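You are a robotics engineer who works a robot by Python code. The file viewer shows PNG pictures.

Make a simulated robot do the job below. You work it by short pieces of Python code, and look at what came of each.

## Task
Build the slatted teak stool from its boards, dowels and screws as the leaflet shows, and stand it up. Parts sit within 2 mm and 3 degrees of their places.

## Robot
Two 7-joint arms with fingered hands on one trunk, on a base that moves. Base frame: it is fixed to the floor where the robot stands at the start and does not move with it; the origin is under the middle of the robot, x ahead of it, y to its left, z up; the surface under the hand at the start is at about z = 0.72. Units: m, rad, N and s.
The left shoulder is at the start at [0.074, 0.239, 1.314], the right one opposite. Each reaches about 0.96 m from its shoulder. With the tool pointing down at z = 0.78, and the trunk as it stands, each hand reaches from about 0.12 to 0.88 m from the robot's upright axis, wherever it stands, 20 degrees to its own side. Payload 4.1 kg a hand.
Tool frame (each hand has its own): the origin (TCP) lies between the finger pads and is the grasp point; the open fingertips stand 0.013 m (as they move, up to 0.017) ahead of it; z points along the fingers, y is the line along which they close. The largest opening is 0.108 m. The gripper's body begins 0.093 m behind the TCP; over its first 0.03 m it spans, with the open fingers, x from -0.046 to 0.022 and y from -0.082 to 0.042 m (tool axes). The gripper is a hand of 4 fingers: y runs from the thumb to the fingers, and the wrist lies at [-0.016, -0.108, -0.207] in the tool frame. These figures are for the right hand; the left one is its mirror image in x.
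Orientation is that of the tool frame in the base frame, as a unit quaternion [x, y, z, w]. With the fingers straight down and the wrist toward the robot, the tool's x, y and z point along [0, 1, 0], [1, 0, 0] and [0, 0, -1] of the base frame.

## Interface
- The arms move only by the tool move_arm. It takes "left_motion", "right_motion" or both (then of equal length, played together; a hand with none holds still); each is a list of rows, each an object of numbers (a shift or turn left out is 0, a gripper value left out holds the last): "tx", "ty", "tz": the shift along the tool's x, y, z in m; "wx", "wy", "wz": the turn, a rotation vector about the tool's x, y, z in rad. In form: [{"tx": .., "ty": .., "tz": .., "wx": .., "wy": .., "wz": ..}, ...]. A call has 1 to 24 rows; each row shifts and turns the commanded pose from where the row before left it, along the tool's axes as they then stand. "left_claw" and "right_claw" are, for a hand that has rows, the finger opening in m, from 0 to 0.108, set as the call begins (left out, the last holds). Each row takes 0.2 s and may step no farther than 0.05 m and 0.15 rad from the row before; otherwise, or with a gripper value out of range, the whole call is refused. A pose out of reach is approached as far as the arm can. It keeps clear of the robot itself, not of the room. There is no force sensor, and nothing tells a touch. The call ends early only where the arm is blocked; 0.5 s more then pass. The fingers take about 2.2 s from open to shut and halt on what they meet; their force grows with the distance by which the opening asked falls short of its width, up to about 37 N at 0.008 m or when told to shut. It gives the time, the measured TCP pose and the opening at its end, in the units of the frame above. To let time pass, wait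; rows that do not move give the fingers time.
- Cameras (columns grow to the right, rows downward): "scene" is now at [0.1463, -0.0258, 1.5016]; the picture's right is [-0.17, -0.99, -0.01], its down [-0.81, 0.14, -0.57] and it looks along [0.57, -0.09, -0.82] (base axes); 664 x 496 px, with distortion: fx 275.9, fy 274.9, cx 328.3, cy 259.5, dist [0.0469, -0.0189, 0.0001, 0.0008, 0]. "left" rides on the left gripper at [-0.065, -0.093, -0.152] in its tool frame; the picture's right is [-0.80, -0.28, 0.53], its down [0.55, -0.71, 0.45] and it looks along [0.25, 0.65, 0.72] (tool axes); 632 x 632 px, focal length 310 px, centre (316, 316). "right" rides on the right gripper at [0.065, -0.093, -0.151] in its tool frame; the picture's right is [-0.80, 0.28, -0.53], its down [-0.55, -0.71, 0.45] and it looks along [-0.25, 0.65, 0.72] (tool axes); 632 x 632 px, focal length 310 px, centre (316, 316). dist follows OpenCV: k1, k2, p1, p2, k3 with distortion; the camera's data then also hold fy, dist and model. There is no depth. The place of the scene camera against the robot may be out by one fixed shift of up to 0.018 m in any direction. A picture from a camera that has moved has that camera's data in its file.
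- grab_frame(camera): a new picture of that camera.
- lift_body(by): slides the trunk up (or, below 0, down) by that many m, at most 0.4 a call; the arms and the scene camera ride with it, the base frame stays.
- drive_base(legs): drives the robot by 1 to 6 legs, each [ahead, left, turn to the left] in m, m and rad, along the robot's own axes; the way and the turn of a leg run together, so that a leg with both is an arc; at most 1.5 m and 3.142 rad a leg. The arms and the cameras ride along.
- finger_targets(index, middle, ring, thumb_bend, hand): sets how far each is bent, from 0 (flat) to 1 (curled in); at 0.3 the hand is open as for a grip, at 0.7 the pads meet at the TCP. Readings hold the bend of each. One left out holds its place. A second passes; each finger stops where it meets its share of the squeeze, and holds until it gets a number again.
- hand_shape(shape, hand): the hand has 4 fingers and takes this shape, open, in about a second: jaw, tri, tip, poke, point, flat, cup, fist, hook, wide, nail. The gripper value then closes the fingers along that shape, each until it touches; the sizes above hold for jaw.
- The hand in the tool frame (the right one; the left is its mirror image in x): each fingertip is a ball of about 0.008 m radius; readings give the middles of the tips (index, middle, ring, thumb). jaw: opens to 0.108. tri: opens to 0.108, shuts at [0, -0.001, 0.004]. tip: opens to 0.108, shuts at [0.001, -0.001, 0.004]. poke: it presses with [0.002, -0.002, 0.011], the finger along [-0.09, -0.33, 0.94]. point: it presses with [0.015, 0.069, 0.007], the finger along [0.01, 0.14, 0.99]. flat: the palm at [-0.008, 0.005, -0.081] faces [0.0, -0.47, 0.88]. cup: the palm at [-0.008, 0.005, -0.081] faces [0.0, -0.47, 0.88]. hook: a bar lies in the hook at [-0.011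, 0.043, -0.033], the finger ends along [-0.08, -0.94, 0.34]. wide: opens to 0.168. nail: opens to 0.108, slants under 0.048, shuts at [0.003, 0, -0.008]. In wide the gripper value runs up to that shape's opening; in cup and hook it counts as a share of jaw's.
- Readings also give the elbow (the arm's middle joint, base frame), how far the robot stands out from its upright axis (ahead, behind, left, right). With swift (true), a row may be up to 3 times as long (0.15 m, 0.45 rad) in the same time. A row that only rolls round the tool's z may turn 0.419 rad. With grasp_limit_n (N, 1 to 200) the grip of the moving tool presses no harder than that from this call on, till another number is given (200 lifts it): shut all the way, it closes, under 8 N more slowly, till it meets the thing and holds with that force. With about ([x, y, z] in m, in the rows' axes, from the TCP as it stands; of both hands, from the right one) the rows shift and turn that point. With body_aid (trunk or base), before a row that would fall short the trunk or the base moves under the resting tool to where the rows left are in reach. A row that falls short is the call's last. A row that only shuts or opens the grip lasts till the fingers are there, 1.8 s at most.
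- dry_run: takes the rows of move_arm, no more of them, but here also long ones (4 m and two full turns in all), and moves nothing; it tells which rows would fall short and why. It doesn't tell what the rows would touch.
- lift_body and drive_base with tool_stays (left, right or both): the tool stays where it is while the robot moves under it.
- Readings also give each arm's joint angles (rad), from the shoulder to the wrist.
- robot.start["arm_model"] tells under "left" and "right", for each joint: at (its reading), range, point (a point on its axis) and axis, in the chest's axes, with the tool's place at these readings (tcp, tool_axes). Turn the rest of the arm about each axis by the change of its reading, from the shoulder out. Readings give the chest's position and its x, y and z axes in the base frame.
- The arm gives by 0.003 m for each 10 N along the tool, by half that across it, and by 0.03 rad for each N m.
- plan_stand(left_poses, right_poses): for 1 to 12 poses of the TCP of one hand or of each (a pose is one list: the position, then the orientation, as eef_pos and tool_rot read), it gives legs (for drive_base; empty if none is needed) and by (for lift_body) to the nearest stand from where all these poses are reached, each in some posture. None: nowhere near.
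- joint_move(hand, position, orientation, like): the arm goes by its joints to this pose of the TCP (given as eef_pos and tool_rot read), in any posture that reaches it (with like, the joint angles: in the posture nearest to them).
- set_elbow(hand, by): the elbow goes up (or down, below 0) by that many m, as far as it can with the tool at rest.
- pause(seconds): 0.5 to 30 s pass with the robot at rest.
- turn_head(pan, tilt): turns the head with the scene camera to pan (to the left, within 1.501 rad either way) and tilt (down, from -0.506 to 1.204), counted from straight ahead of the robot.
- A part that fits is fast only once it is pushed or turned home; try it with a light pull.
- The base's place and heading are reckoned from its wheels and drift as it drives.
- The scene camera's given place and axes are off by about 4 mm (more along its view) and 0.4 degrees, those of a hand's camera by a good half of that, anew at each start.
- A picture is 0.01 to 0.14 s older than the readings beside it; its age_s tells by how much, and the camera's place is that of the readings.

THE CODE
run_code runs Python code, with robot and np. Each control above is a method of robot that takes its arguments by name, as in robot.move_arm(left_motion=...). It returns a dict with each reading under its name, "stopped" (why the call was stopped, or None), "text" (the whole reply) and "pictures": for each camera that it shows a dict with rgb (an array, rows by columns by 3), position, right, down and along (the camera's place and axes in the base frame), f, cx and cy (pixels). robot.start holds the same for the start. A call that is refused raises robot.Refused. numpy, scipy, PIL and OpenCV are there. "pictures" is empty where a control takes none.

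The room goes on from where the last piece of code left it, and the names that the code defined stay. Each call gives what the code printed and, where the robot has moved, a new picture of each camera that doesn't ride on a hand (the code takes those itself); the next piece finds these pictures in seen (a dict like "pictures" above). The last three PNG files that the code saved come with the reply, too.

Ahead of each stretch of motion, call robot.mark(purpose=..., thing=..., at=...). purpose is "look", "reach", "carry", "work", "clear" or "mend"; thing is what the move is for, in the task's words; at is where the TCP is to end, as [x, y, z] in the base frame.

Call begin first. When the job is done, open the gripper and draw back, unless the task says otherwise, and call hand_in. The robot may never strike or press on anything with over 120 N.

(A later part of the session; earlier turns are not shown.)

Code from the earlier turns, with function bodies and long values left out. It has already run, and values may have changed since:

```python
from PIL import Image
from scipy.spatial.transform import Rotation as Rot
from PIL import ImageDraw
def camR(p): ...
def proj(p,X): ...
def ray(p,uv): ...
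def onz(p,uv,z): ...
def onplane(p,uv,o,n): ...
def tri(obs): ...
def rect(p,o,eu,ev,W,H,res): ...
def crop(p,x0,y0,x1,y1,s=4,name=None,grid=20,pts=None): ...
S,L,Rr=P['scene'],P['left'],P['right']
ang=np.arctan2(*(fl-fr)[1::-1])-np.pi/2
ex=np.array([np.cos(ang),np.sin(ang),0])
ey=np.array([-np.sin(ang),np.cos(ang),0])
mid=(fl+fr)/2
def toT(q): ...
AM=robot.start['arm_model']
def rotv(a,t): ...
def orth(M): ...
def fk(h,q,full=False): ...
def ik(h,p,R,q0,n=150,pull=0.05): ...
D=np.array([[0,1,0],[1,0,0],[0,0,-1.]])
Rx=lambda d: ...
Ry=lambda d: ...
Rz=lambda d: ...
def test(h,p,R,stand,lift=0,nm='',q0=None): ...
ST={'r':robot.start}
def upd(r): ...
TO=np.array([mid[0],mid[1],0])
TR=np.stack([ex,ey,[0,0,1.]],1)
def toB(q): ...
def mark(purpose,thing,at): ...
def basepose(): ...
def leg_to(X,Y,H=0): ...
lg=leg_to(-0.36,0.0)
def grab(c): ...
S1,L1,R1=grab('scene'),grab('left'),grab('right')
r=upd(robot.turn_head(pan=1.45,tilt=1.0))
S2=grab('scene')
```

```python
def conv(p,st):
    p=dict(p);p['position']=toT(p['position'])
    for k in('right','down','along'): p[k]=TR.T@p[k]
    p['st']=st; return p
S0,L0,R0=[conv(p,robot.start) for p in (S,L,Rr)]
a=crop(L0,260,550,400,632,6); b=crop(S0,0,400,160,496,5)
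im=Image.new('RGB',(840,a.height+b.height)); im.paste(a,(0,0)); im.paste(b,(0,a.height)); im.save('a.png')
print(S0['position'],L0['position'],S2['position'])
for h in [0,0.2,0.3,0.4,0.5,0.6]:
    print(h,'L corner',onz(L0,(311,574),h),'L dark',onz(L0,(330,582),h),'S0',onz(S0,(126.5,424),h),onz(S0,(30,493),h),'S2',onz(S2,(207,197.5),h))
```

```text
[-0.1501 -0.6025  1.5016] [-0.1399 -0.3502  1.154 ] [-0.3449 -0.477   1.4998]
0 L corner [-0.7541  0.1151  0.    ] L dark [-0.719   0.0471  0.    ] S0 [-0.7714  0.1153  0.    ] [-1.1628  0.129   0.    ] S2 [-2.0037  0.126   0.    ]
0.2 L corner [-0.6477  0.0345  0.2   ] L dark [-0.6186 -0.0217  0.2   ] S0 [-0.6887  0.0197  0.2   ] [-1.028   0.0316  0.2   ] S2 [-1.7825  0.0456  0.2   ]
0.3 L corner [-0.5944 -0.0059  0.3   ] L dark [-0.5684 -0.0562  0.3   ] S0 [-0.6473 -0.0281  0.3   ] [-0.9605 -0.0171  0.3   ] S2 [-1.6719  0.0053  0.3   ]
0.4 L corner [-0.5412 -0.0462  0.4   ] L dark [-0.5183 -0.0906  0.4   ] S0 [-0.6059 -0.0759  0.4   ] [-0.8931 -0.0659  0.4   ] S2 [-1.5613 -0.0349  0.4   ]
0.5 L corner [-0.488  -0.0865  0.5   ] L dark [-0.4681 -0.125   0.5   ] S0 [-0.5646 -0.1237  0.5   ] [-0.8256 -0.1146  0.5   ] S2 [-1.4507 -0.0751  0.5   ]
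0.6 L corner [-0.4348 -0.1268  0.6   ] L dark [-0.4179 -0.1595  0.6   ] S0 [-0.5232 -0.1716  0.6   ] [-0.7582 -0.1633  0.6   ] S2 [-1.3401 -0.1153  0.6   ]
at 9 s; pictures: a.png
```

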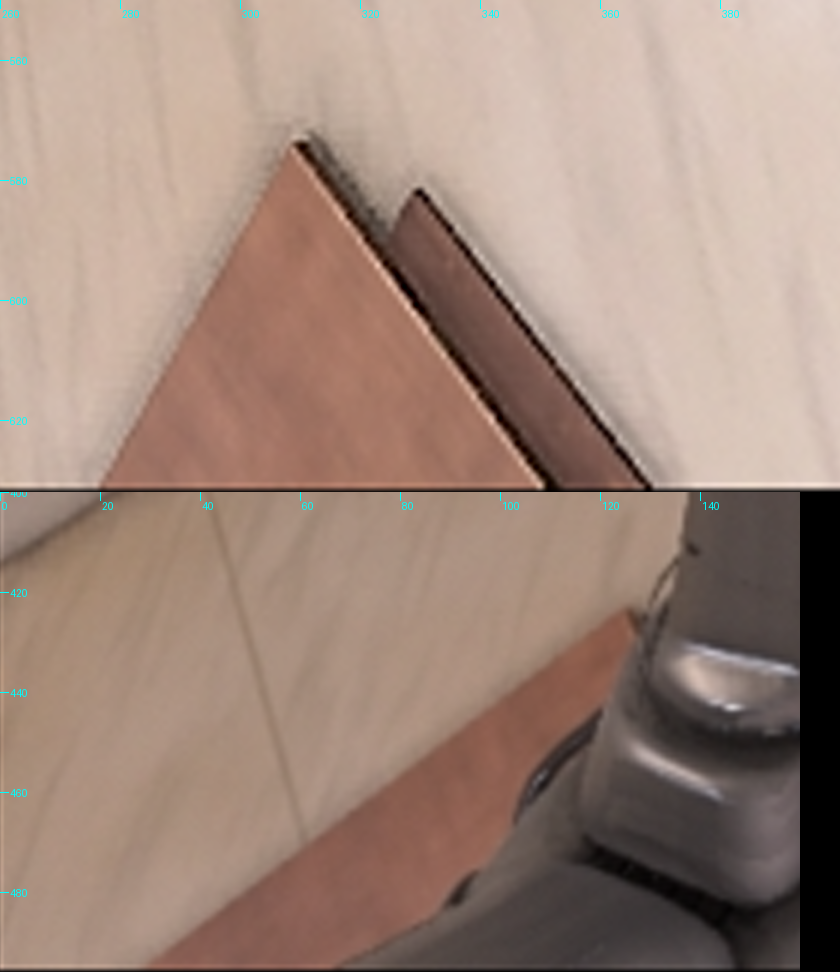

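```python
mark('reach','first side board',(0.13,0.164,1.0))
r=upd(robot.turn_head(pan=0.0,tilt=0.95))
l1=leg_to(-0.295,-0.50); l2=[-0.035,0.50,0.0]; print(l1)
r=upd(robot.drive_base(legs=[l1,l2])); print(basepose(), r['stands out'])
S3,L3,R3=grab('scene'),grab('left'),grab('right')
crop(L3,0,0,632,632,2,'a.png',50);crop(R3,0,0,632,632,2,'b.png',50);crop(S3,130,80,530,380,3.5,'c.png',50)
```

```text
[0.06308922022124393, 0.05729431064598682, -0.7977403015127653]
[-0.334   0.0173  0.0007] [0.539, 0.289, 0.344, 0.405]
at 16 s; pictures: scene, a.png, b.png, c.png
```

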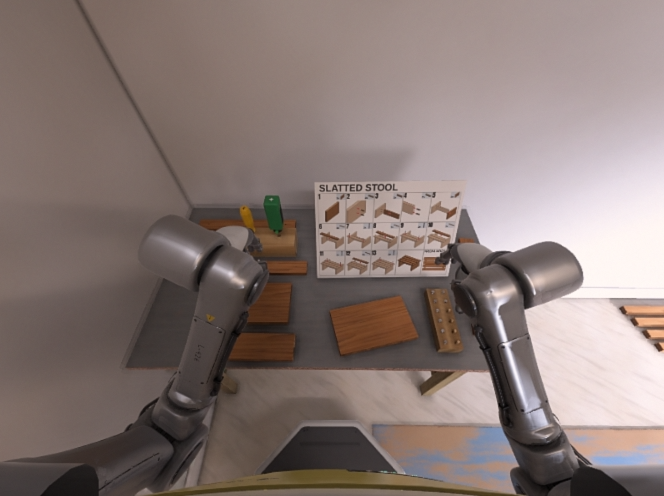

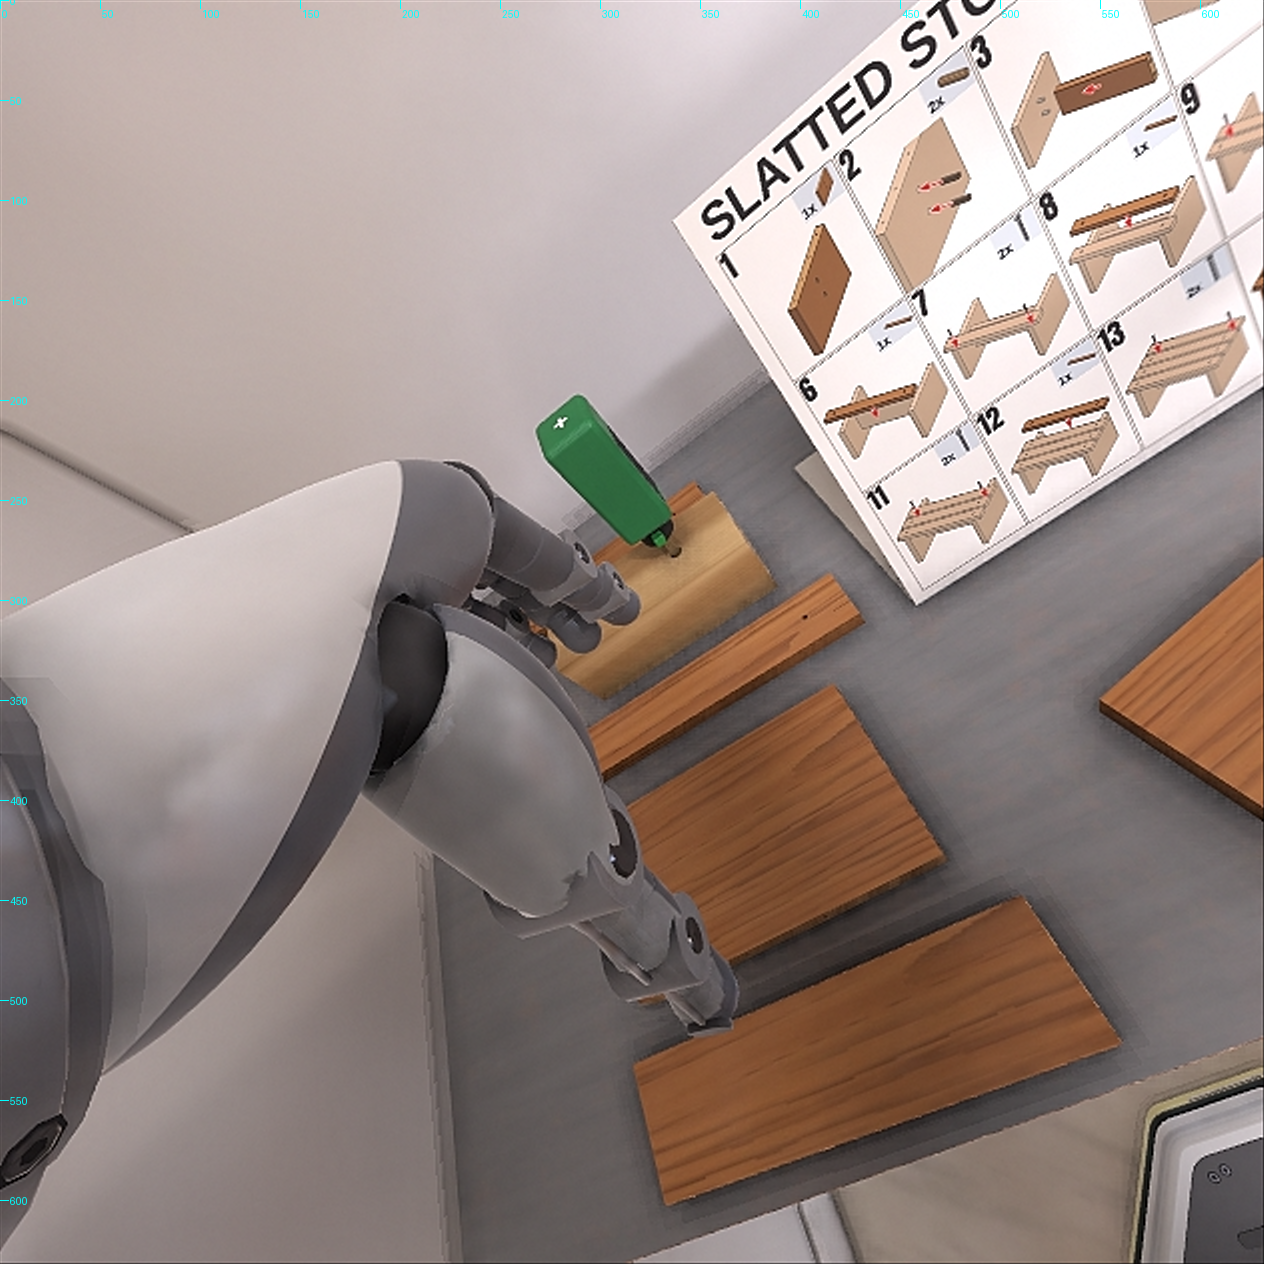

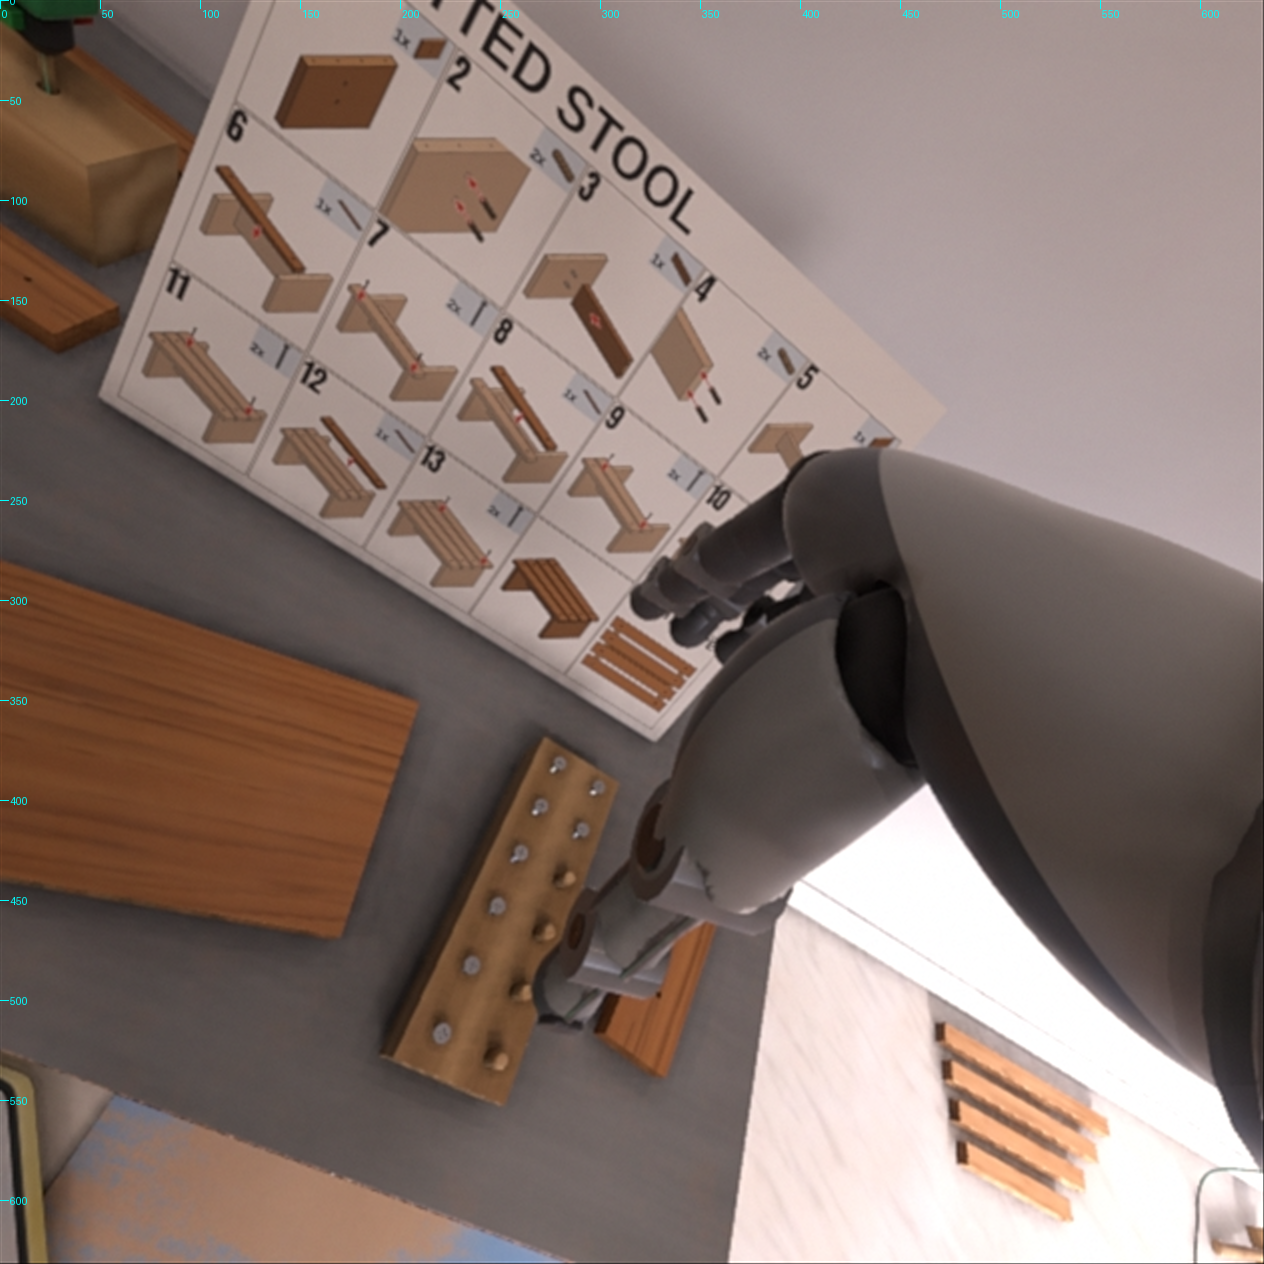

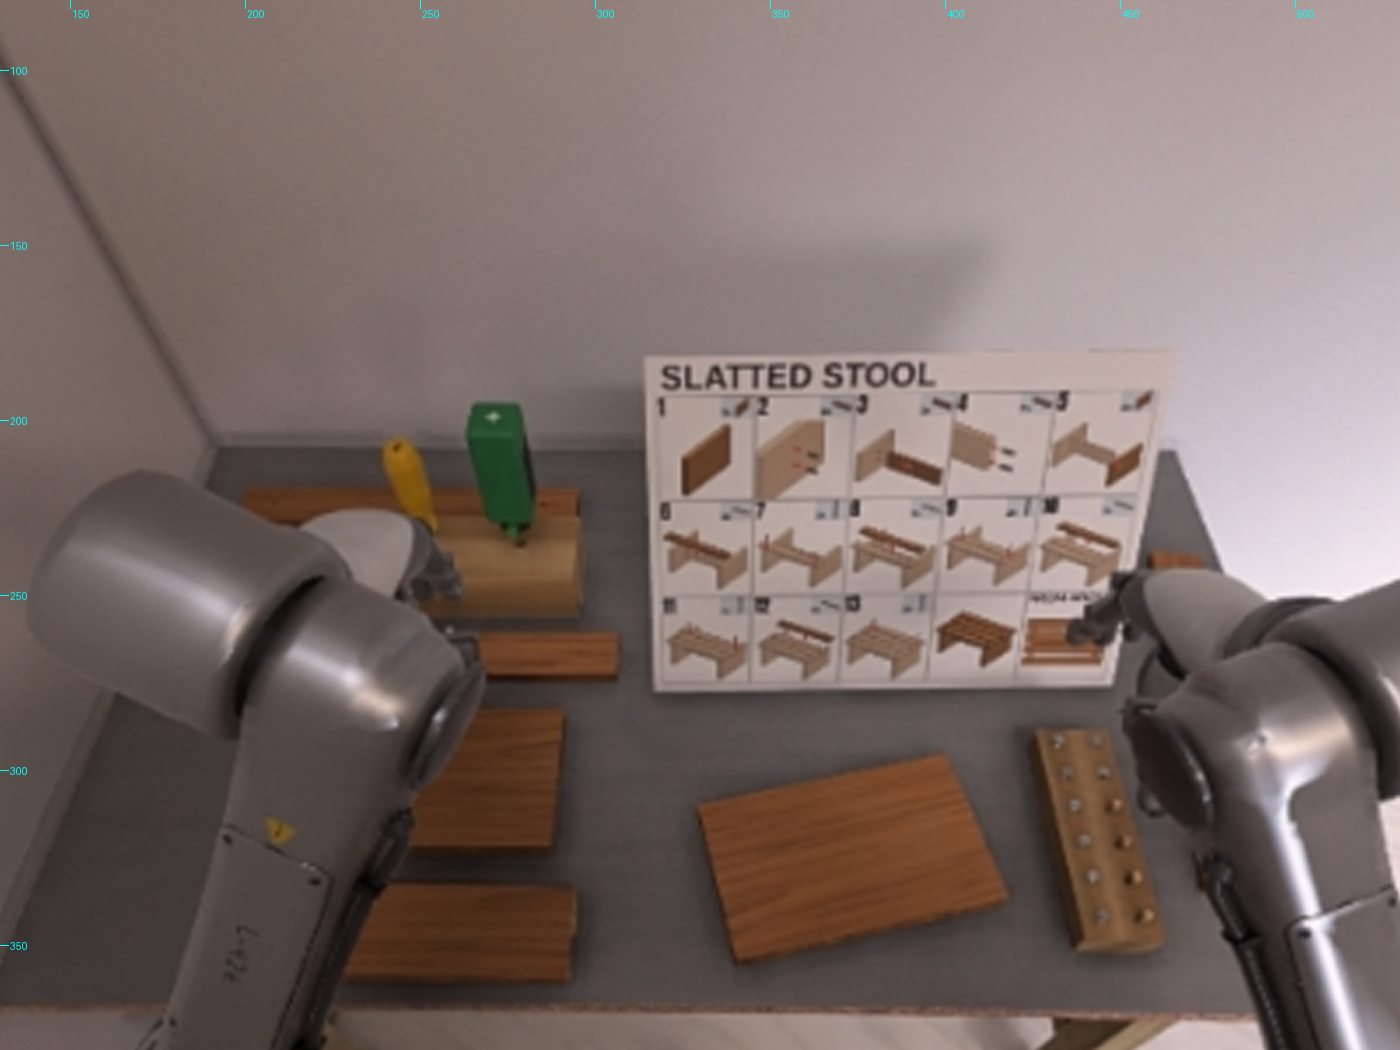

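```python
def stack(ims,name,horiz=False):
    if horiz:
        im=Image.new('RGB',(sum(i.width for i in ims),max(i.height for i in ims)));x=0
        for i in ims: im.paste(i,(x,0));x+=i.width
    else:
        im=Image.new('RGB',(max(i.width for i in ims),sum(i.height for i in ims)));y=0
        for i in ims: im.paste(i,(0,y));y+=i.height
    im.save(name)
stack([crop(L1,385,285,585,325,7),crop(L1,255,245,355,280,10),crop(L0,270,205,380,240,10)],'a.png')
def top(p,X0,X1,Y0,Y1,z,res=0.0005,step=0.05):
    im=Image.fromarray(rect(p,(X1,Y1,z),(0,-1,0),(-1,0,0),int((Y1-Y0)/res),int((X1-X0)/res),res)); d=ImageDraw.Draw(im)
    for x in np.arange(np.ceil(X0/step)*step,X1,step):
        v=(X1-x)/res; d.line([(0,v),(10,v)],fill=(0,255,255)); d.text((12,v-5),'%.3f'%x,fill=(0,255,255))
    for y in np.arange(np.ceil(Y0/step)*step,Y1,step):
        u=(Y1-y)/res; d.line([(u,0),(u,10)],fill=(0,255,255)); d.text((u+2,10),'%.3f'%y,fill=(0,255,255))
    return im
stack([top(S3,-0.05,0.6,-0.55,0.55,0.753,0.001)],'b.png')
stack([top(L3,-0.05,0.35,-0.1,0.5,0.753,0.0008),top(R3,-0.05,0.35,-0.5,0.1,0.753,0.0008)],'c.png',True)
```

```text
at 16 s; pictures: a.png, b.png, c.png
```

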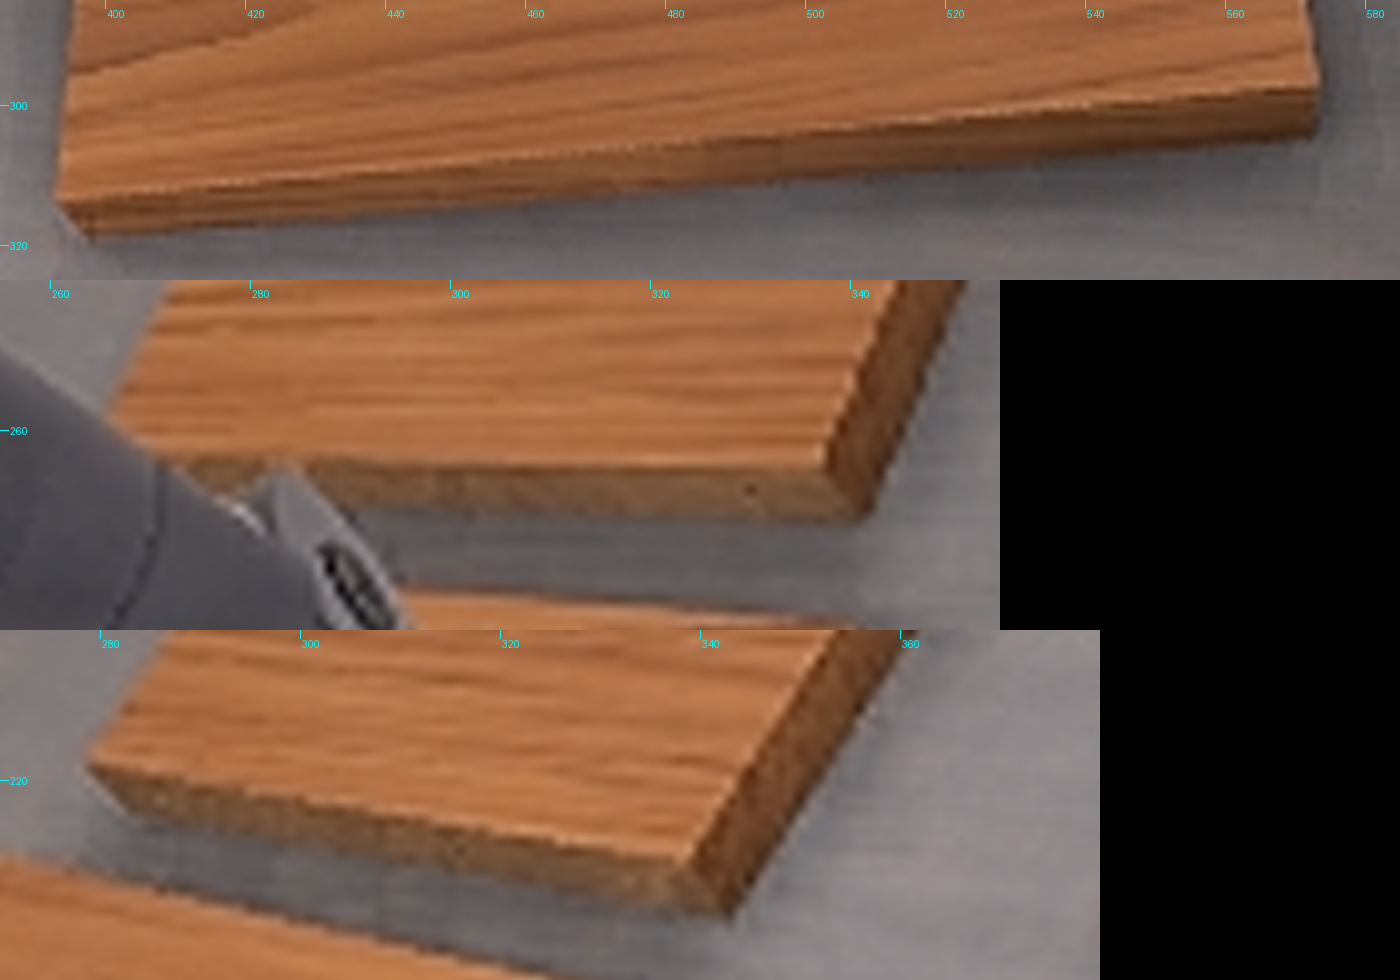

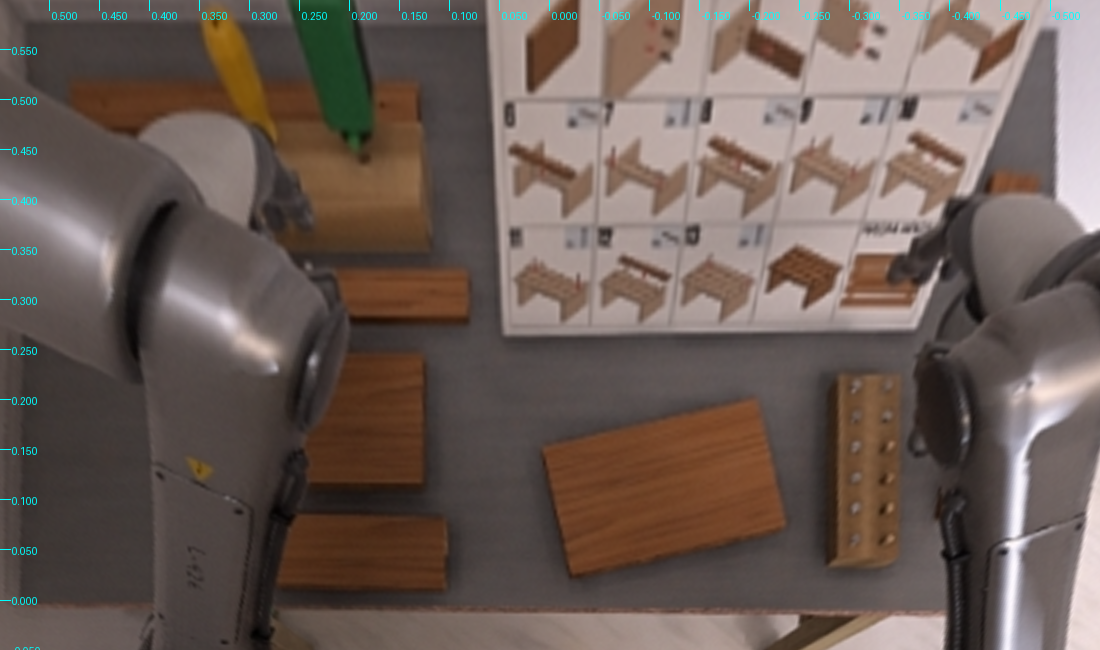

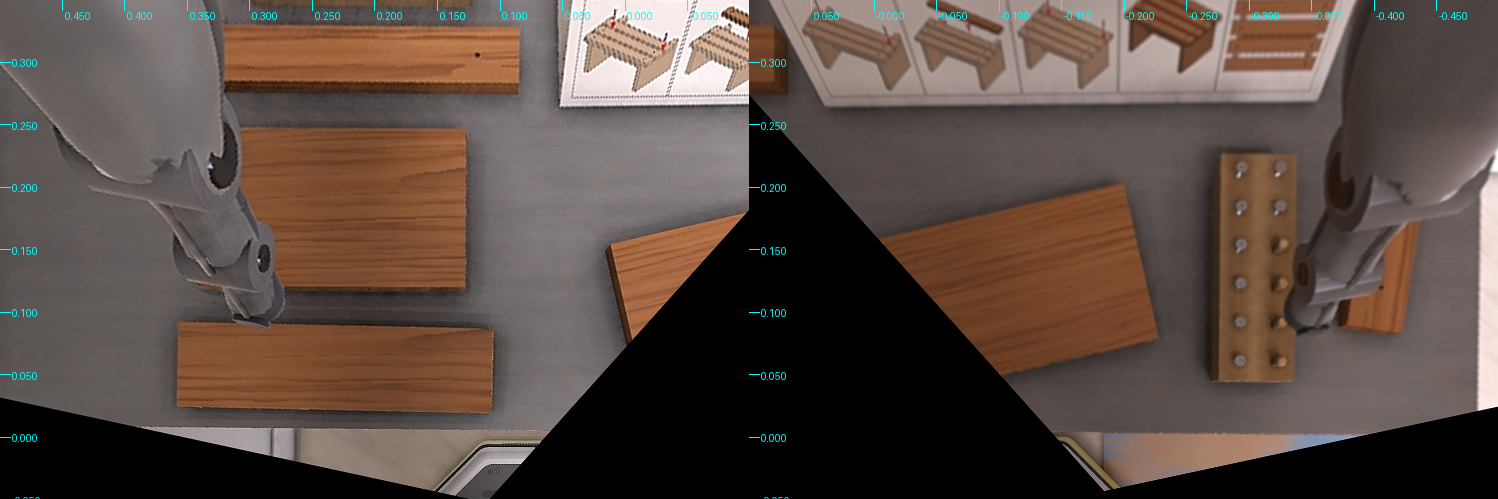

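```python
def tcp(h,st=None):
    st=st or ST['r']; return toT(st[h+'_eef_pos']), TR.T@Rot.from_quat(st[h+'_tool_rot']).as_matrix()
print(ST['r']['left_eef_pos'],ST['r']['left_tool_rot'],ST['r']['left_joint angles'])
for h,ps in (('left',(L0,L1,L3)),('right',(R0,R1,R3))):
    for p in ps:
        t,R=tcp(h,p['st']); print(h,R.T@(p['position']-t),Rot.from_matrix(R.T@camR(p)).as_rotvec(),p['f'],p['age_s'])
for i in range(3):
    q=robot.grab_frame(camera='left'); print(q['text'],q['taken'],q['pictures']['left']['position'],q['pictures']['left']['along'],np.abs(q['pictures']['left']['rgb'].astype(float)-L3['rgb']).mean())
stand=basepose()[:2]
for lift in (0.0,0.1):
  print(lift)
  for yaw in (0,-30,-60,-90):
    for tilt in (-90,-60,-45,45,60,90):
        test('left',(0.12,-0.05,0.92),Rz(yaw)@Rx(tilt)@D,stand,lift,'yaw %d tilt %d'%(yaw,tilt)) if (lift==0.1) else None
for yaw in (90,110,130,150): test('right',(0.12,-0.07,0.745),Rz(yaw)@D,stand,0.1,'A yaw %d'%yaw)
```

```text
[0.9523, 0.1511, 1.0] [0.962, 0.274, 0.002, -0.001] [0.162, 0.12, -0.483, 2.459, -0.162, -1.979, 0.457]
left [-0.0652 -0.0914 -0.1521] [-0.5944 -0.8419 -2.4661] 309.8 0.113
left [-0.065  -0.093  -0.1509] [-0.5973 -0.8401 -2.4688] 309.8 0.141
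left [-0.0637 -0.0919 -0.1534] [-0.5954 -0.8394 -2.4681] 309.8 0.117
right [ 0.0654 -0.0912 -0.1509] [-0.596   0.8375  2.471 ] 309.8 0.11
right [ 0.0638 -0.0922 -0.15  ] [-0.602   0.8402  2.4659] 309.8 0.139
right [ 0.0656 -0.0931 -0.1519] [-0.5979  0.8413  2.4672] 309.8 0.115
taken  [0.8492 0.1952 1.1532] [ 0.5546 -0.4188 -0.7191] 5.690112094749773
taken  [0.8492 0.1952 1.1532] [ 0.5546 -0.4188 -0.7191] 0.8987308390749346
taken  [0.8492 0.1952 1.1532] [ 0.5546 -0.4188 -0.7191] 8.02079327565027
0.0
0.1
yaw 0 tilt -90 left [-0.14  0.09 -0.39  1.63  1.74 -0.57 -0.17] err 0.000 0.00 margin 0.49 j2 elbow [-0.29  0.28  1.03]
yaw 0 tilt -60 left [-0.15  0.13 -0.65  1.86  0.42 -0.57  0.79] err 0.000 0.00 margin 0.53 j2 elbow [-0.3   0.28  1.03]
yaw 0 tilt -45 left [-0.1   0.14 -0.76  1.89  0.04 -0.77  1.03] err 0.000 0.00 margin 0.54 j2 elbow [-0.28  0.28  1.03]
yaw 0 tilt 45 left [ 0.25 -0.34 -1.01  1.1  -0.9  -1.79  0.76] err 0.000 0.00 margin 0.06 j2 elbow [-0.17  0.1   1.08]
yaw 0 tilt 60 left [ 0.39 -0.38 -1.15  0.81 -0.8  -1.91  0.8 ] err 0.009 0.01 margin 0.02 j2 elbow [-0.13  0.08  1.1 ]
yaw 0 tilt 90 left [ 0.76 -0.38 -2.55  0.27  1.02 -1.99  1.01] err 0.181 0.35 margin 0.02 j2 elbow [-0.07  0.08  1.13]
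yaw -30 tilt -90 left [ 0.15  0.09 -0.29  1.33  1.76 -1.15 -0.13] err 0.000 0.00 margin 0.50 j2 elbow [-0.17  0.28  1.04]
yaw -30 tilt -60 left [ 0.12  0.22 -0.55  1.73  1.17 -0.94  0.21] err 0.000 0.00 margin 0.62 j2 elbow [-0.19  0.32  1.04]
yaw -30 tilt -45 left [ 0.13  0.24 -0.66  1.85  0.8  -0.97  0.39] err 0.000 0.00 margin 0.64 j2 elbow [-0.18  0.32  1.04]
yaw -30 tilt 45 left [ 0.15 -0.11 -1.16  1.45 -0.87 -1.49  0.43] err 0.000 0.00 margin 0.29 j2 elbow [-0.2   0.18  1.04]
yaw -30 tilt 60 left [ 0.14 -0.17 -1.18  1.24 -1.1  -1.51  0.43] err 0.000 0.00 margin 0.23 j2 elbow [-0.2   0.16  1.05]
yaw -30 tilt 90 left [ 0.21 -0.29 -1.22  0.72 -1.42 -1.63  0.5 ] err 0.000 0.00 margin 0.11 j2 elbow [-0.18  0.11  1.07]
yaw -60 tilt -90 left [ 0.61  0.03 -0.35  0.63  1.83 -1.63 -0.38] err 0.000 0.00 margin 0.38 j6 elbow [-0.01  0.23  1.12]
yaw -60 tilt -60 left [ 0.46  0.23 -0.62  1.36  1.58 -1.28 -0.17] err 0.000 0.00 margin 0.63 j2 elbow [-0.06  0.31  1.09]
yaw -60 tilt -45 left [ 0.43  0.28 -0.71  1.58  1.33 -1.19 -0.07] err 0.000 0.00 margin 0.68 j2 elbow [-0.07  0.33  1.08]
yaw -60 tilt 45 left [ 0.18  0.16 -1.26  1.73 -0.65 -1.17  0.16] err 0.000 0.00 margin 0.56 j2 elbow [-0.18  0.28  1.04]
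yaw -60 tilt 60 left [ 0.15  0.13 -1.3   1.57 -0.97 -1.14  0.23] err 0.000 0.00 margin 0.53 j2 elbow [-0.19  0.27  1.03]
yaw -60 tilt 90 left [ 0.17  0.07 -1.36  1.19 -1.52 -1.23  0.43] err 0.000 0.00 margin 0.47 j2 elbow [-0.19  0.25  1.04]
yaw -90 tilt -90 left [ 0.74 -0.06 -0.33  0.57  1.58 -1.98 -0.38] err 0.056 0.09 margin 0.02 j6 elbow [0.01 0.19 1.15]
yaw -90 tilt -60 left [ 0.85  0.05 -0.82  0.71  1.81 -1.63 -0.64] err 0.000 0.00 margin 0.37 j6 elbow [0.04 0.21 1.17]
yaw -90 tilt -45 left [ 0.76  0.21 -0.91  1.18  1.7  -1.43 -0.52] err 0.000 0.00 margin 0.58 j6 elbow [0.03 0.27 1.15]
yaw -90 tilt 45 left [ 0.27  0.39 -1.28  1.89 -0.28 -0.8  -0.22] err 0.000 0.00 margin 0.62 j4 elbow [-0.14  0.37  1.06]
yaw -90 tilt 60 left [ 0.19  0.39 -1.29  1.75 -0.76 -0.64 -0.02] err 0.000 0.00 margin 0.76 j4 elbow [-0.17  0.37  1.05]
yaw -90 tilt 90 left [ 0.29  0.38 -1.43  1.4  -1.7  -0.81  0.68] err 0.000 0.00 margin 0.78 j2 elbow [-0.14  0.36  1.06]
A yaw 90 right [ 0.32  0.46 -0.93  1.5   1.08 -0.88 -0.95] err 0.000 0.00 margin 0.86 j2 elbow [-0.12 -0.36  1.09]
A yaw 110 right [ 0.44  0.44 -0.99  1.39  1.29 -1.04 -1.31] err 0.000 0.00 margin 0.84 j2 elbow [-0.07 -0.35  1.1 ]
A yaw 130 right [ 0.56  0.4  -1.08  1.26  1.42 -1.19 -1.62] err 0.000 0.00 margin 0.80 j2 elbow [-0.03 -0.33  1.12]
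A yaw 150 right [ 0.67  0.34 -1.21  1.14  1.49 -1.31 -1.89] err 0.000 0.00 margin 0.70 j6 elbow [-0.   -0.3   1.14]
at 16 s; pictures: none, as the robot has not moved
```

```python
from scipy.optimize import least_squares
from scipy.ndimage import map_coordinates, gaussian_filter1d
def rv(v): return Rot.from_rotvec(v).as_matrix()
def samp(img,uv):
    sh=uv.shape[:-1]; m=uv.reshape(-1,2)
    return np.stack([map_coordinates(img[...,k],[m[:,1],m[:,0]],order=1,mode='nearest') for k in range(3)],-1).reshape(sh+(3,))
EDGES=[]
for a_ in range(3):
    b_,c_=[k for k in range(3) if k!=a_]
    for sb in(-1,1):
        for sc in(-1,1): EDGES.append((a_,b_,sb,c_,sc))
def boxedges(p,c,R,dims):
    loc=R.T@(p['position']-c); h=np.array(dims)/2; out=[]
    for (a,b,sb,cc,sc) in EDGES:
        vb=sb*loc[b]>h[b]; vc=sc*loc[cc]>h[cc]
        if not(vb or vc): continue
        s0=np.zeros(3);s0[b]=sb;s0[cc]=sc;s1=s0.copy();s0[a]=-1;s1[a]=1
        out.append((s0,s1,vb!=vc,(b,sb,vb),(cc,sc,vc)))
    return out
def woody(px): return (px[...,0]>1.35*px[...,2])&(px[...,0]>25)
def edgeobs(p,c,R,dims,w=4,step=5,occ=None,inner=True):
    img=p.setdefault('fl',p['rgb'].astype(np.float32)); H,W=img.shape[:2]; h=np.array(dims)/2; obs=[]
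    cen=proj(p,c)
    for s0,s1,sil,fb,fc in boxedges(p,c,R,dims):
        if not sil and not inner: continue
        A=c+R@(s0*h);B=c+R@(s1*h)
        ts=np.linspace(0,1,400); U=proj(p,A+ts[:,None]*(B-A)); ok=(U[:,0]>8)&(U[:,0]<W-8)&(U[:,1]>8)&(U[:,1]<H-8)
        if ok.sum()<3: continue
        dl=np.r_[0,np.cumsum(np.linalg.norm(np.diff(U,axis=0),axis=1)*(ok[1:]&ok[:-1]))]
        if dl[-1]<9: continue
        for l in np.arange(4,dl[-1]-3.5,step):
            i=min(np.searchsorted(dl,l),398); u=U[i]; t=U[i+1]-U[i]; t/=np.linalg.norm(t); n=np.array([-t[1],t[0]])
            s=s0+(s1-s0)*ts[i]; Xw=c+R@(s*h)
            if occ is not None and occ(p,Xw): continue
            if n@(u-cen)<0: n=-n
            # narrow faces limit the search
            ww=w
            for (ax_,sg,vis),(ax2,sg2,_) in((fb,fc),(fc,fb)):
                if vis:
                    s2=s.copy();s2[ax2]=-sg2; d=abs(n@(proj(p,c+R@(s2*h))-u))
                    if d<2.5: ww=0 if not sil else ww
                    elif not sil: ww=min(ww,d/2)
            if ww<1: continue
            xs=np.arange(-w-3,w+3.01,0.25)
            pr=samp(img,u+xs[:,None,None]*n+np.arange(-2,2.1,1)[None,:,None]*t).mean(1)
            g=gaussian_filter1d(pr,2.5,axis=0,order=1)*4
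            if sil:
                ch=(pr[:,0]-pr[:,2]); gc=-gaussian_filter1d(ch,2.5,order=1)*4
                m=np.sqrt((g**2).sum(1)+2*np.maximum(gc,0)**2)*(gc>0.5)
            else: m=np.abs(g.sum(1))/1.7
            m2=np.where(np.abs(xs)<=ww,m,0); k=m2.argmax()
            if m2[k]<5 or abs(xs[k])>ww-0.3 or not(m[k]>=m[k-1] and m[k]>=m[k+1]): continue
            x=xs[k]+0.25*0.5*(m[k-1]-m[k+1])/(m[k-1]-2*m[k]+m[k+1]-1e-9)
            if not woody(pr[max(k-7,0)]): continue
            if not sil and not woody(pr[min(k+7,len(xs)-1)]): continue
            obs.append(np.r_[s,u+x*n,n,sil])
    return np.array(obs).reshape(-1,8)
def eres(p,c,R,dims,o):
    if len(o)==0: return np.zeros(0)
    U=proj(p,c+(o[:,:3]*np.array(dims)/2)@R.T); return ((U-o[:,3:5])*o[:,5:7]).sum(1)
def withpose(p,pos,R):
    q=dict(p);q['position']=pos;q['right'],q['down'],q['along']=R.T;return q
def adj(p,d):   # d: shift and turn in the camera's own axes
    R=camR(p); return withpose(p,p['position']+R@d[:3],R@rv(d[3:6]))
def drawbox(im,p,c,R,dims,x0,y0,s,col=(0,255,0)):
    d=ImageDraw.Draw(im);h=np.array(dims)/2
    for s0,s1,sil,_,_ in boxedges(p,c,R,dims):
        ts=np.linspace(0,1,41)[:,None];U=(proj(p,c+((s0+(s1-s0)*ts)*h)@R.T)-[x0,y0])*s
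        for i in range(0,40,2):
            if U[i,0]>-5000 and U[i+1,0]>-5000: d.line([tuple(U[i]),tuple(U[i+1])],fill=col)
views=[S0,L0,R0,S1,L1,R1,S3,L3,R3]; 
for v,c in zip(views,['scene','left','right']*3): v['cam']=c
grp=[0,0,0,1,1,1,2,2,2]
# params
names=['zt','sL','sW','sT','rL','rW','rT','lL','lW','lT']
x0=dict(zt=0.735,sL=0.214,sW=0.128,sT=0.018,rL=0.252,rW=0.068,rT=0.018,lL=0.35,lW=0.045,lT=0.014)
objs={'A':([0.1155,-0.106,np.radians(102.5)],'s'),'B':([0.184,0.235,np.radians(90)],'s'),'rail':([0.056,0.232,np.radians(89)],'r'),'s2':([0.306,0.26,np.radians(90)],'l')}
xv=np.r_[[x0[n] for n in names],np.concatenate([o[0] for o in objs.values()]),np.zeros(18),np.zeros(6),np.zeros(54)]
NO=10+3*len(objs)
xv[NO+18:NO+24]=[0,0.016,0,0,0.014,0]
def unpack(x):
    g=dict(zip(names,x[:10])); bx={}
    for i,(k,(_,t)) in enumerate(objs.items()):
        a=x[10+3*i:13+3*i]; dm=[g[t+'L'],g[t+'W'],g[t+'T']]; bx[k]=(np.array([a[0],a[1],g['zt']+dm[2]/2]),rv([0,0,a[2]]),dm)
    vs=[]
    for j,v in enumerate(views):
        ci=['scene','left','right'].index(v['cam']); q=adj(v,x[NO+6*ci:NO+6*ci+6]+x[NO+24+6*j:NO+30+6*j])
        if grp[j]<2:
            b=x[NO+18+3*grp[j]:NO+21+3*grp[j]]; Rb=rv([0,0,b[2]]); q=withpose(q,Rb@q['position']+[b[0],b[1],0],Rb@camR(q))
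        vs.append(q)
    return g,bx,vs
for v in views: v['fl']=v['rgb'].astype(np.float32)
sig=np.r_[[0.012]*3,[0.007]*3,[0.002]*3,[0.004]*3,[0.002]*3,[0.004]*3,[0.03]*6,np.tile([0.0007]*3+[0.002]*3,9)]
for w in (8,5,3,2):
    g,bx,vs=unpack(xv)
    O={(j,k):edgeobs(vs[j],*bx[k],w=w,inner=w<4) for j in range(9) for k in bx}
    def f(x):
        g,bx,vs=unpack(x)
        return np.concatenate([eres(vs[j],*bx[k],o)/0.6 for (j,k),o in O.items()]+[x[NO:]/sig])
    s=least_squares(f,xv,loss='soft_l1' if w>4 else 'cauchy',f_scale=1.5,x_scale=0.001,max_nfev=25); xv=s.x
    print(w,len(s.fun),np.median(np.abs(s.fun))*0.6)
g,bx,vs=unpack(xv); print({k:round(v,4) for k,v in g.items()}); print(xv[10:NO].reshape(-1,3)); print(xv[NO:NO+18].reshape(3,6)); print(xv[NO+18:NO+24]); print(xv[NO+24:].reshape(9,6))
ims=[]
for j,(a,b,c,d) in ((7,(280,260,632,620)),(8,(0,240,352,600))):
    im=crop(views[j],a,b,c,d,2.2)
    for k in bx: drawbox(im,vs[j],*bx[k],a,b,2.2)
    ims.append(im)
stack(ims,'a.png',True)
```

```text
8 1677 0.3451249979446089
5 1649 0.30430635673200135
3 1763 0.25078520245727914
2 1716 0.21272584036145306
{'zt': np.float64(0.7388), 'sL': np.float64(0.212), 'sW': np.float64(0.1272), 'sT': np.float64(0.0172), 'rL': np.float64(0.2609), 'rW': np.float64(0.0698), 'rT': np.float64(0.0132), 'lL': np.float64(0.3842), 'lW': np.float64(0.0468), 'lT': np.float64(0.0017)}
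[[ 0.1217 -0.1025  1.7991]
 [ 0.1914  0.2432  1.5722]
 [ 0.0586  0.2444  1.5534]
 [ 0.3287  0.2986  1.5535]]
[[-0.0132  0.0234  0.0115  0.0298  0.0042 -0.0041]
 [-0.0007 -0.001   0.0015  0.0011 -0.0246 -0.0003]
 [ 0.0002  0.0048 -0.0016  0.0107 -0.0107  0.0226]]
[ 0.01    0.0083 -0.0005  0.0112  0.0067  0.0019]
[[-0.0001 -0.0001  0.     -0.0001 -0.0004 -0.0012]
 [-0.     -0.0007  0.0008 -0.0026 -0.0006 -0.0011]
 [-0.0002  0.0008 -0.0009  0.0003  0.0003  0.0016]
 [-0.      0.0001  0.0002 -0.0013  0.0013  0.0001]
 [ 0.0002  0.0006 -0.0002  0.0005  0.0031 -0.0001]
 [ 0.0001 -0.0002  0.0007 -0.0006 -0.0063 -0.0004]
 [ 0.0001 -0.     -0.0002  0.0038 -0.0004  0.0007]
 [-0.0002 -0.0001 -0.0088  0.0015 -0.0017  0.0081]
 [ 0.0001 -0.0078 -0.0001  0.001   0.0003 -0.0173]]
at 16 s; pictures: a.png
```

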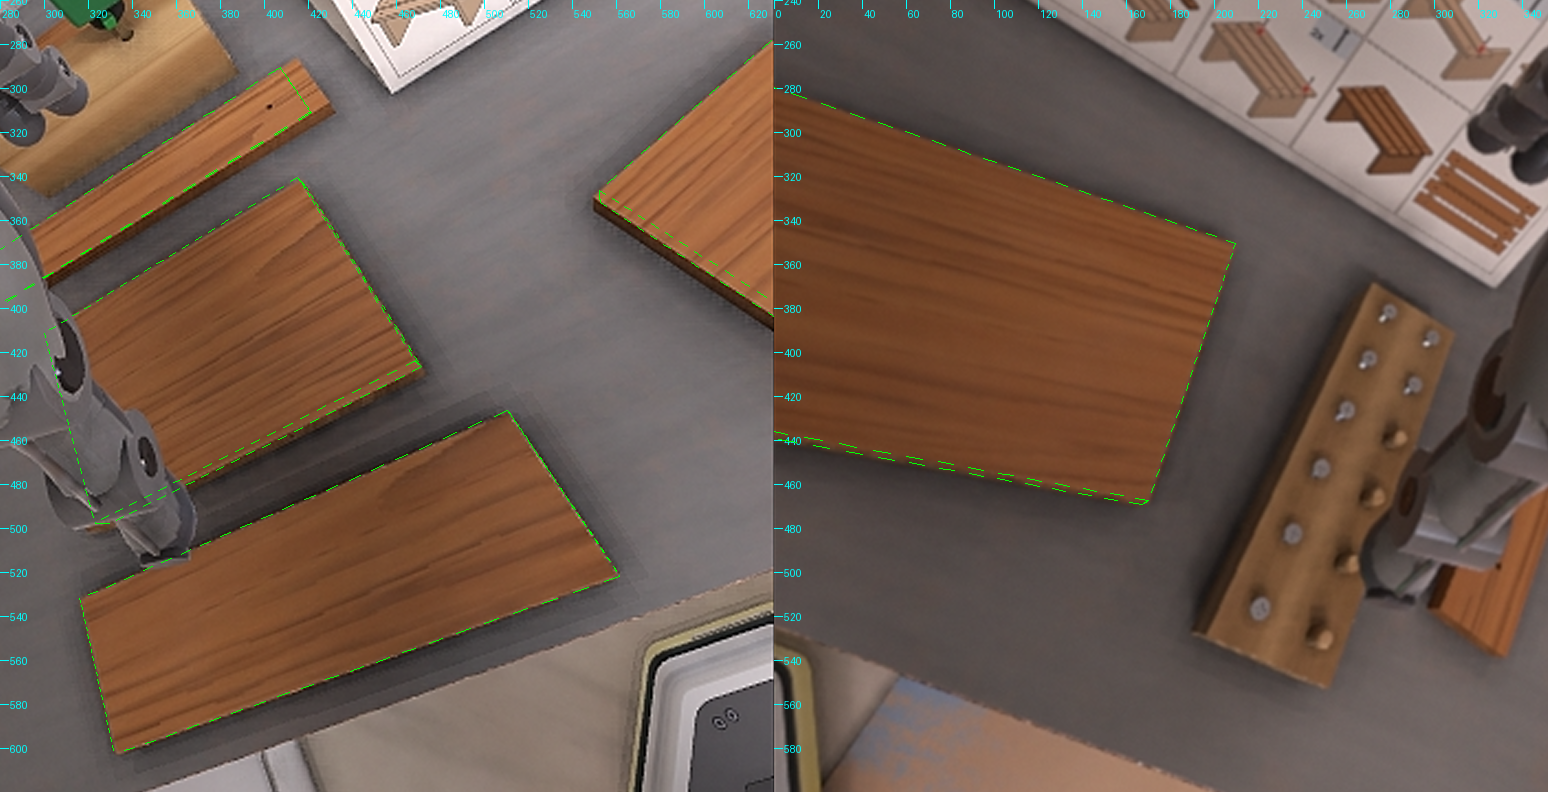

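```python
def solve(fe,fp,x,c=1.5,rounds=3,nfev=8):
    for _ in range(rounds):
        r=fe(x); w=1/np.sqrt(1+(r/c)**2)
        s=least_squares(lambda x:np.r_[fe(x)*w,fp(x)],x,x_scale=0.001,max_nfev=nfev); x=s.x
    return x,s
x0=dict(zt=0.736,sL=0.213,sW=0.127,sT=0.018,rL=0.254,rW=0.069,rT=0.018,lL=0.35,lW=0.045,lT=0.014)
objs={'A':([0.1175,-0.1075,np.radians(102.7)],'s'),'B':([0.184,0.233,np.radians(90)],'s'),'rail':([0.056,0.232,np.radians(89)],'r'),'s2':([0.3055,0.26,np.radians(90)],'l')}
xv=np.r_[[x0[n] for n in names],np.concatenate([o[0] for o in objs.values()]),np.zeros(18),np.zeros(6),np.zeros(54)]
xv[NO+18:NO+24]=[0.002,0.008,0,0.002,0.008,0]
xi=xv.copy()
for it,w in enumerate((6,6,4,3,2)):
    g,bx,vs=unpack(xv)
    O={(j,k):edgeobs(vs[j],*bx[k],w=w,inner=w<4) for j in range(9) for k in bx}
    def fe(x):
        g,bx,vs=unpack(x)
        return np.concatenate([eres(vs[j],*bx[k],o)/1.5 for (j,k),o in O.items()])
    sd=np.array([0.003]*3+[0.0003]+[0.003]*2+[0.0003]+[0.005,0.002,0.0005])*(0.3 if it<2 else 2)
    xv,s=solve(fe,lambda x:np.r_[x[NO:]/sig,(x[:10]-xi[:10])/sd],xv,c=w/5,rounds=2,nfev=5)
    print(w,len(s.fun),np.median(np.abs(fe(xv)))*1.5)
g,bx,vs=unpack(xv); print({k:round(float(v),4) for k,v in g.items()}); print(xv[10:NO].reshape(-1,3)); print(xv[NO:NO+18].reshape(3,6)); print(xv[NO+18:NO+24]); print(xv[NO+24:].reshape(9,6))
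print([ (j,sum(len(O[j,k]) for k in bx),round(float(np.median(np.abs(np.concatenate([eres(vs[j],*bx[k],O[j,k]) for k in bx])))),2)) for j in range(9)])
ims=[]
for j,(a,b,c,d) in ((7,(280,260,632,620)),(1,(240,130,592,330))):
    im=crop(views[j],a,b,c,d,2.2)
    for k in bx: drawbox(im,vs[j],*bx[k],a,b,2.2)
    ims.append(im)
stack(ims,'a.png',True)
```

```text
6 1627 0.5752596474533316
6 1657 0.5325646022607159
4 1652 0.3374088402973218
3 1862 0.26202443600079117
2 1778 0.19148538196810494
{'zt': 0.7317, 'sL': 0.2143, 'sW': 0.1277, 'sT': 0.0185, 'rL': 0.2553, 'rW': 0.0684, 'rT': 0.0179, 'lL': 0.3494, 'lW': 0.038, 'lT': 0.0141}
[[ 0.1189 -0.1088  1.7959]
 [ 0.1873  0.2361  1.5665]
 [ 0.0569  0.2343  1.55  ]
 [ 0.3183  0.2602  1.5618]]
[[-0.001   0.0014  0.0115  0.0004  0.0005  0.0001]
 [ 0.     -0.0009  0.     -0.001  -0.0034  0.0003]
 [-0.0003  0.0001 -0.0008 -0.0006 -0.0009  0.0011]]
[ 0.0018  0.0124 -0.0075  0.0043  0.0096 -0.0065]
[[ 0.0001  0.     -0.     -0.0002  0.0003 -0.0001]
 [-0.0002 -0.      0.0001 -0.0014 -0.001  -0.0006]
 [ 0.0002 -0.     -0.0001 -0.0005  0.0012  0.0011]
 [ 0.0002  0.0001 -0.     -0.0006  0.0011 -0.0002]
 [-0.     -0.0003  0.0001  0.0012 -0.0002 -0.0002]
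 [-0.0003  0.0001 -0.0002  0.0004 -0.0021 -0.0003]
 [-0.0002 -0.0001  0.0001  0.0008 -0.0014  0.0003]
 [ 0.0002  0.0002 -0.0002 -0.0001  0.0004  0.0009]
 [ 0.0001 -0.      0.0002 -0.      0.0007 -0.0005]]
[(0, 111, 0.16), (1, 248, 0.21), (2, 223, 0.27), (3, 112, 0.2), (4, 250, 0.14), (5, 245, 0.2), (6, 106, 0.38), (7, 272, 0.19), (8, 123, 0.1)]
at 16 s; pictures: a.png
```

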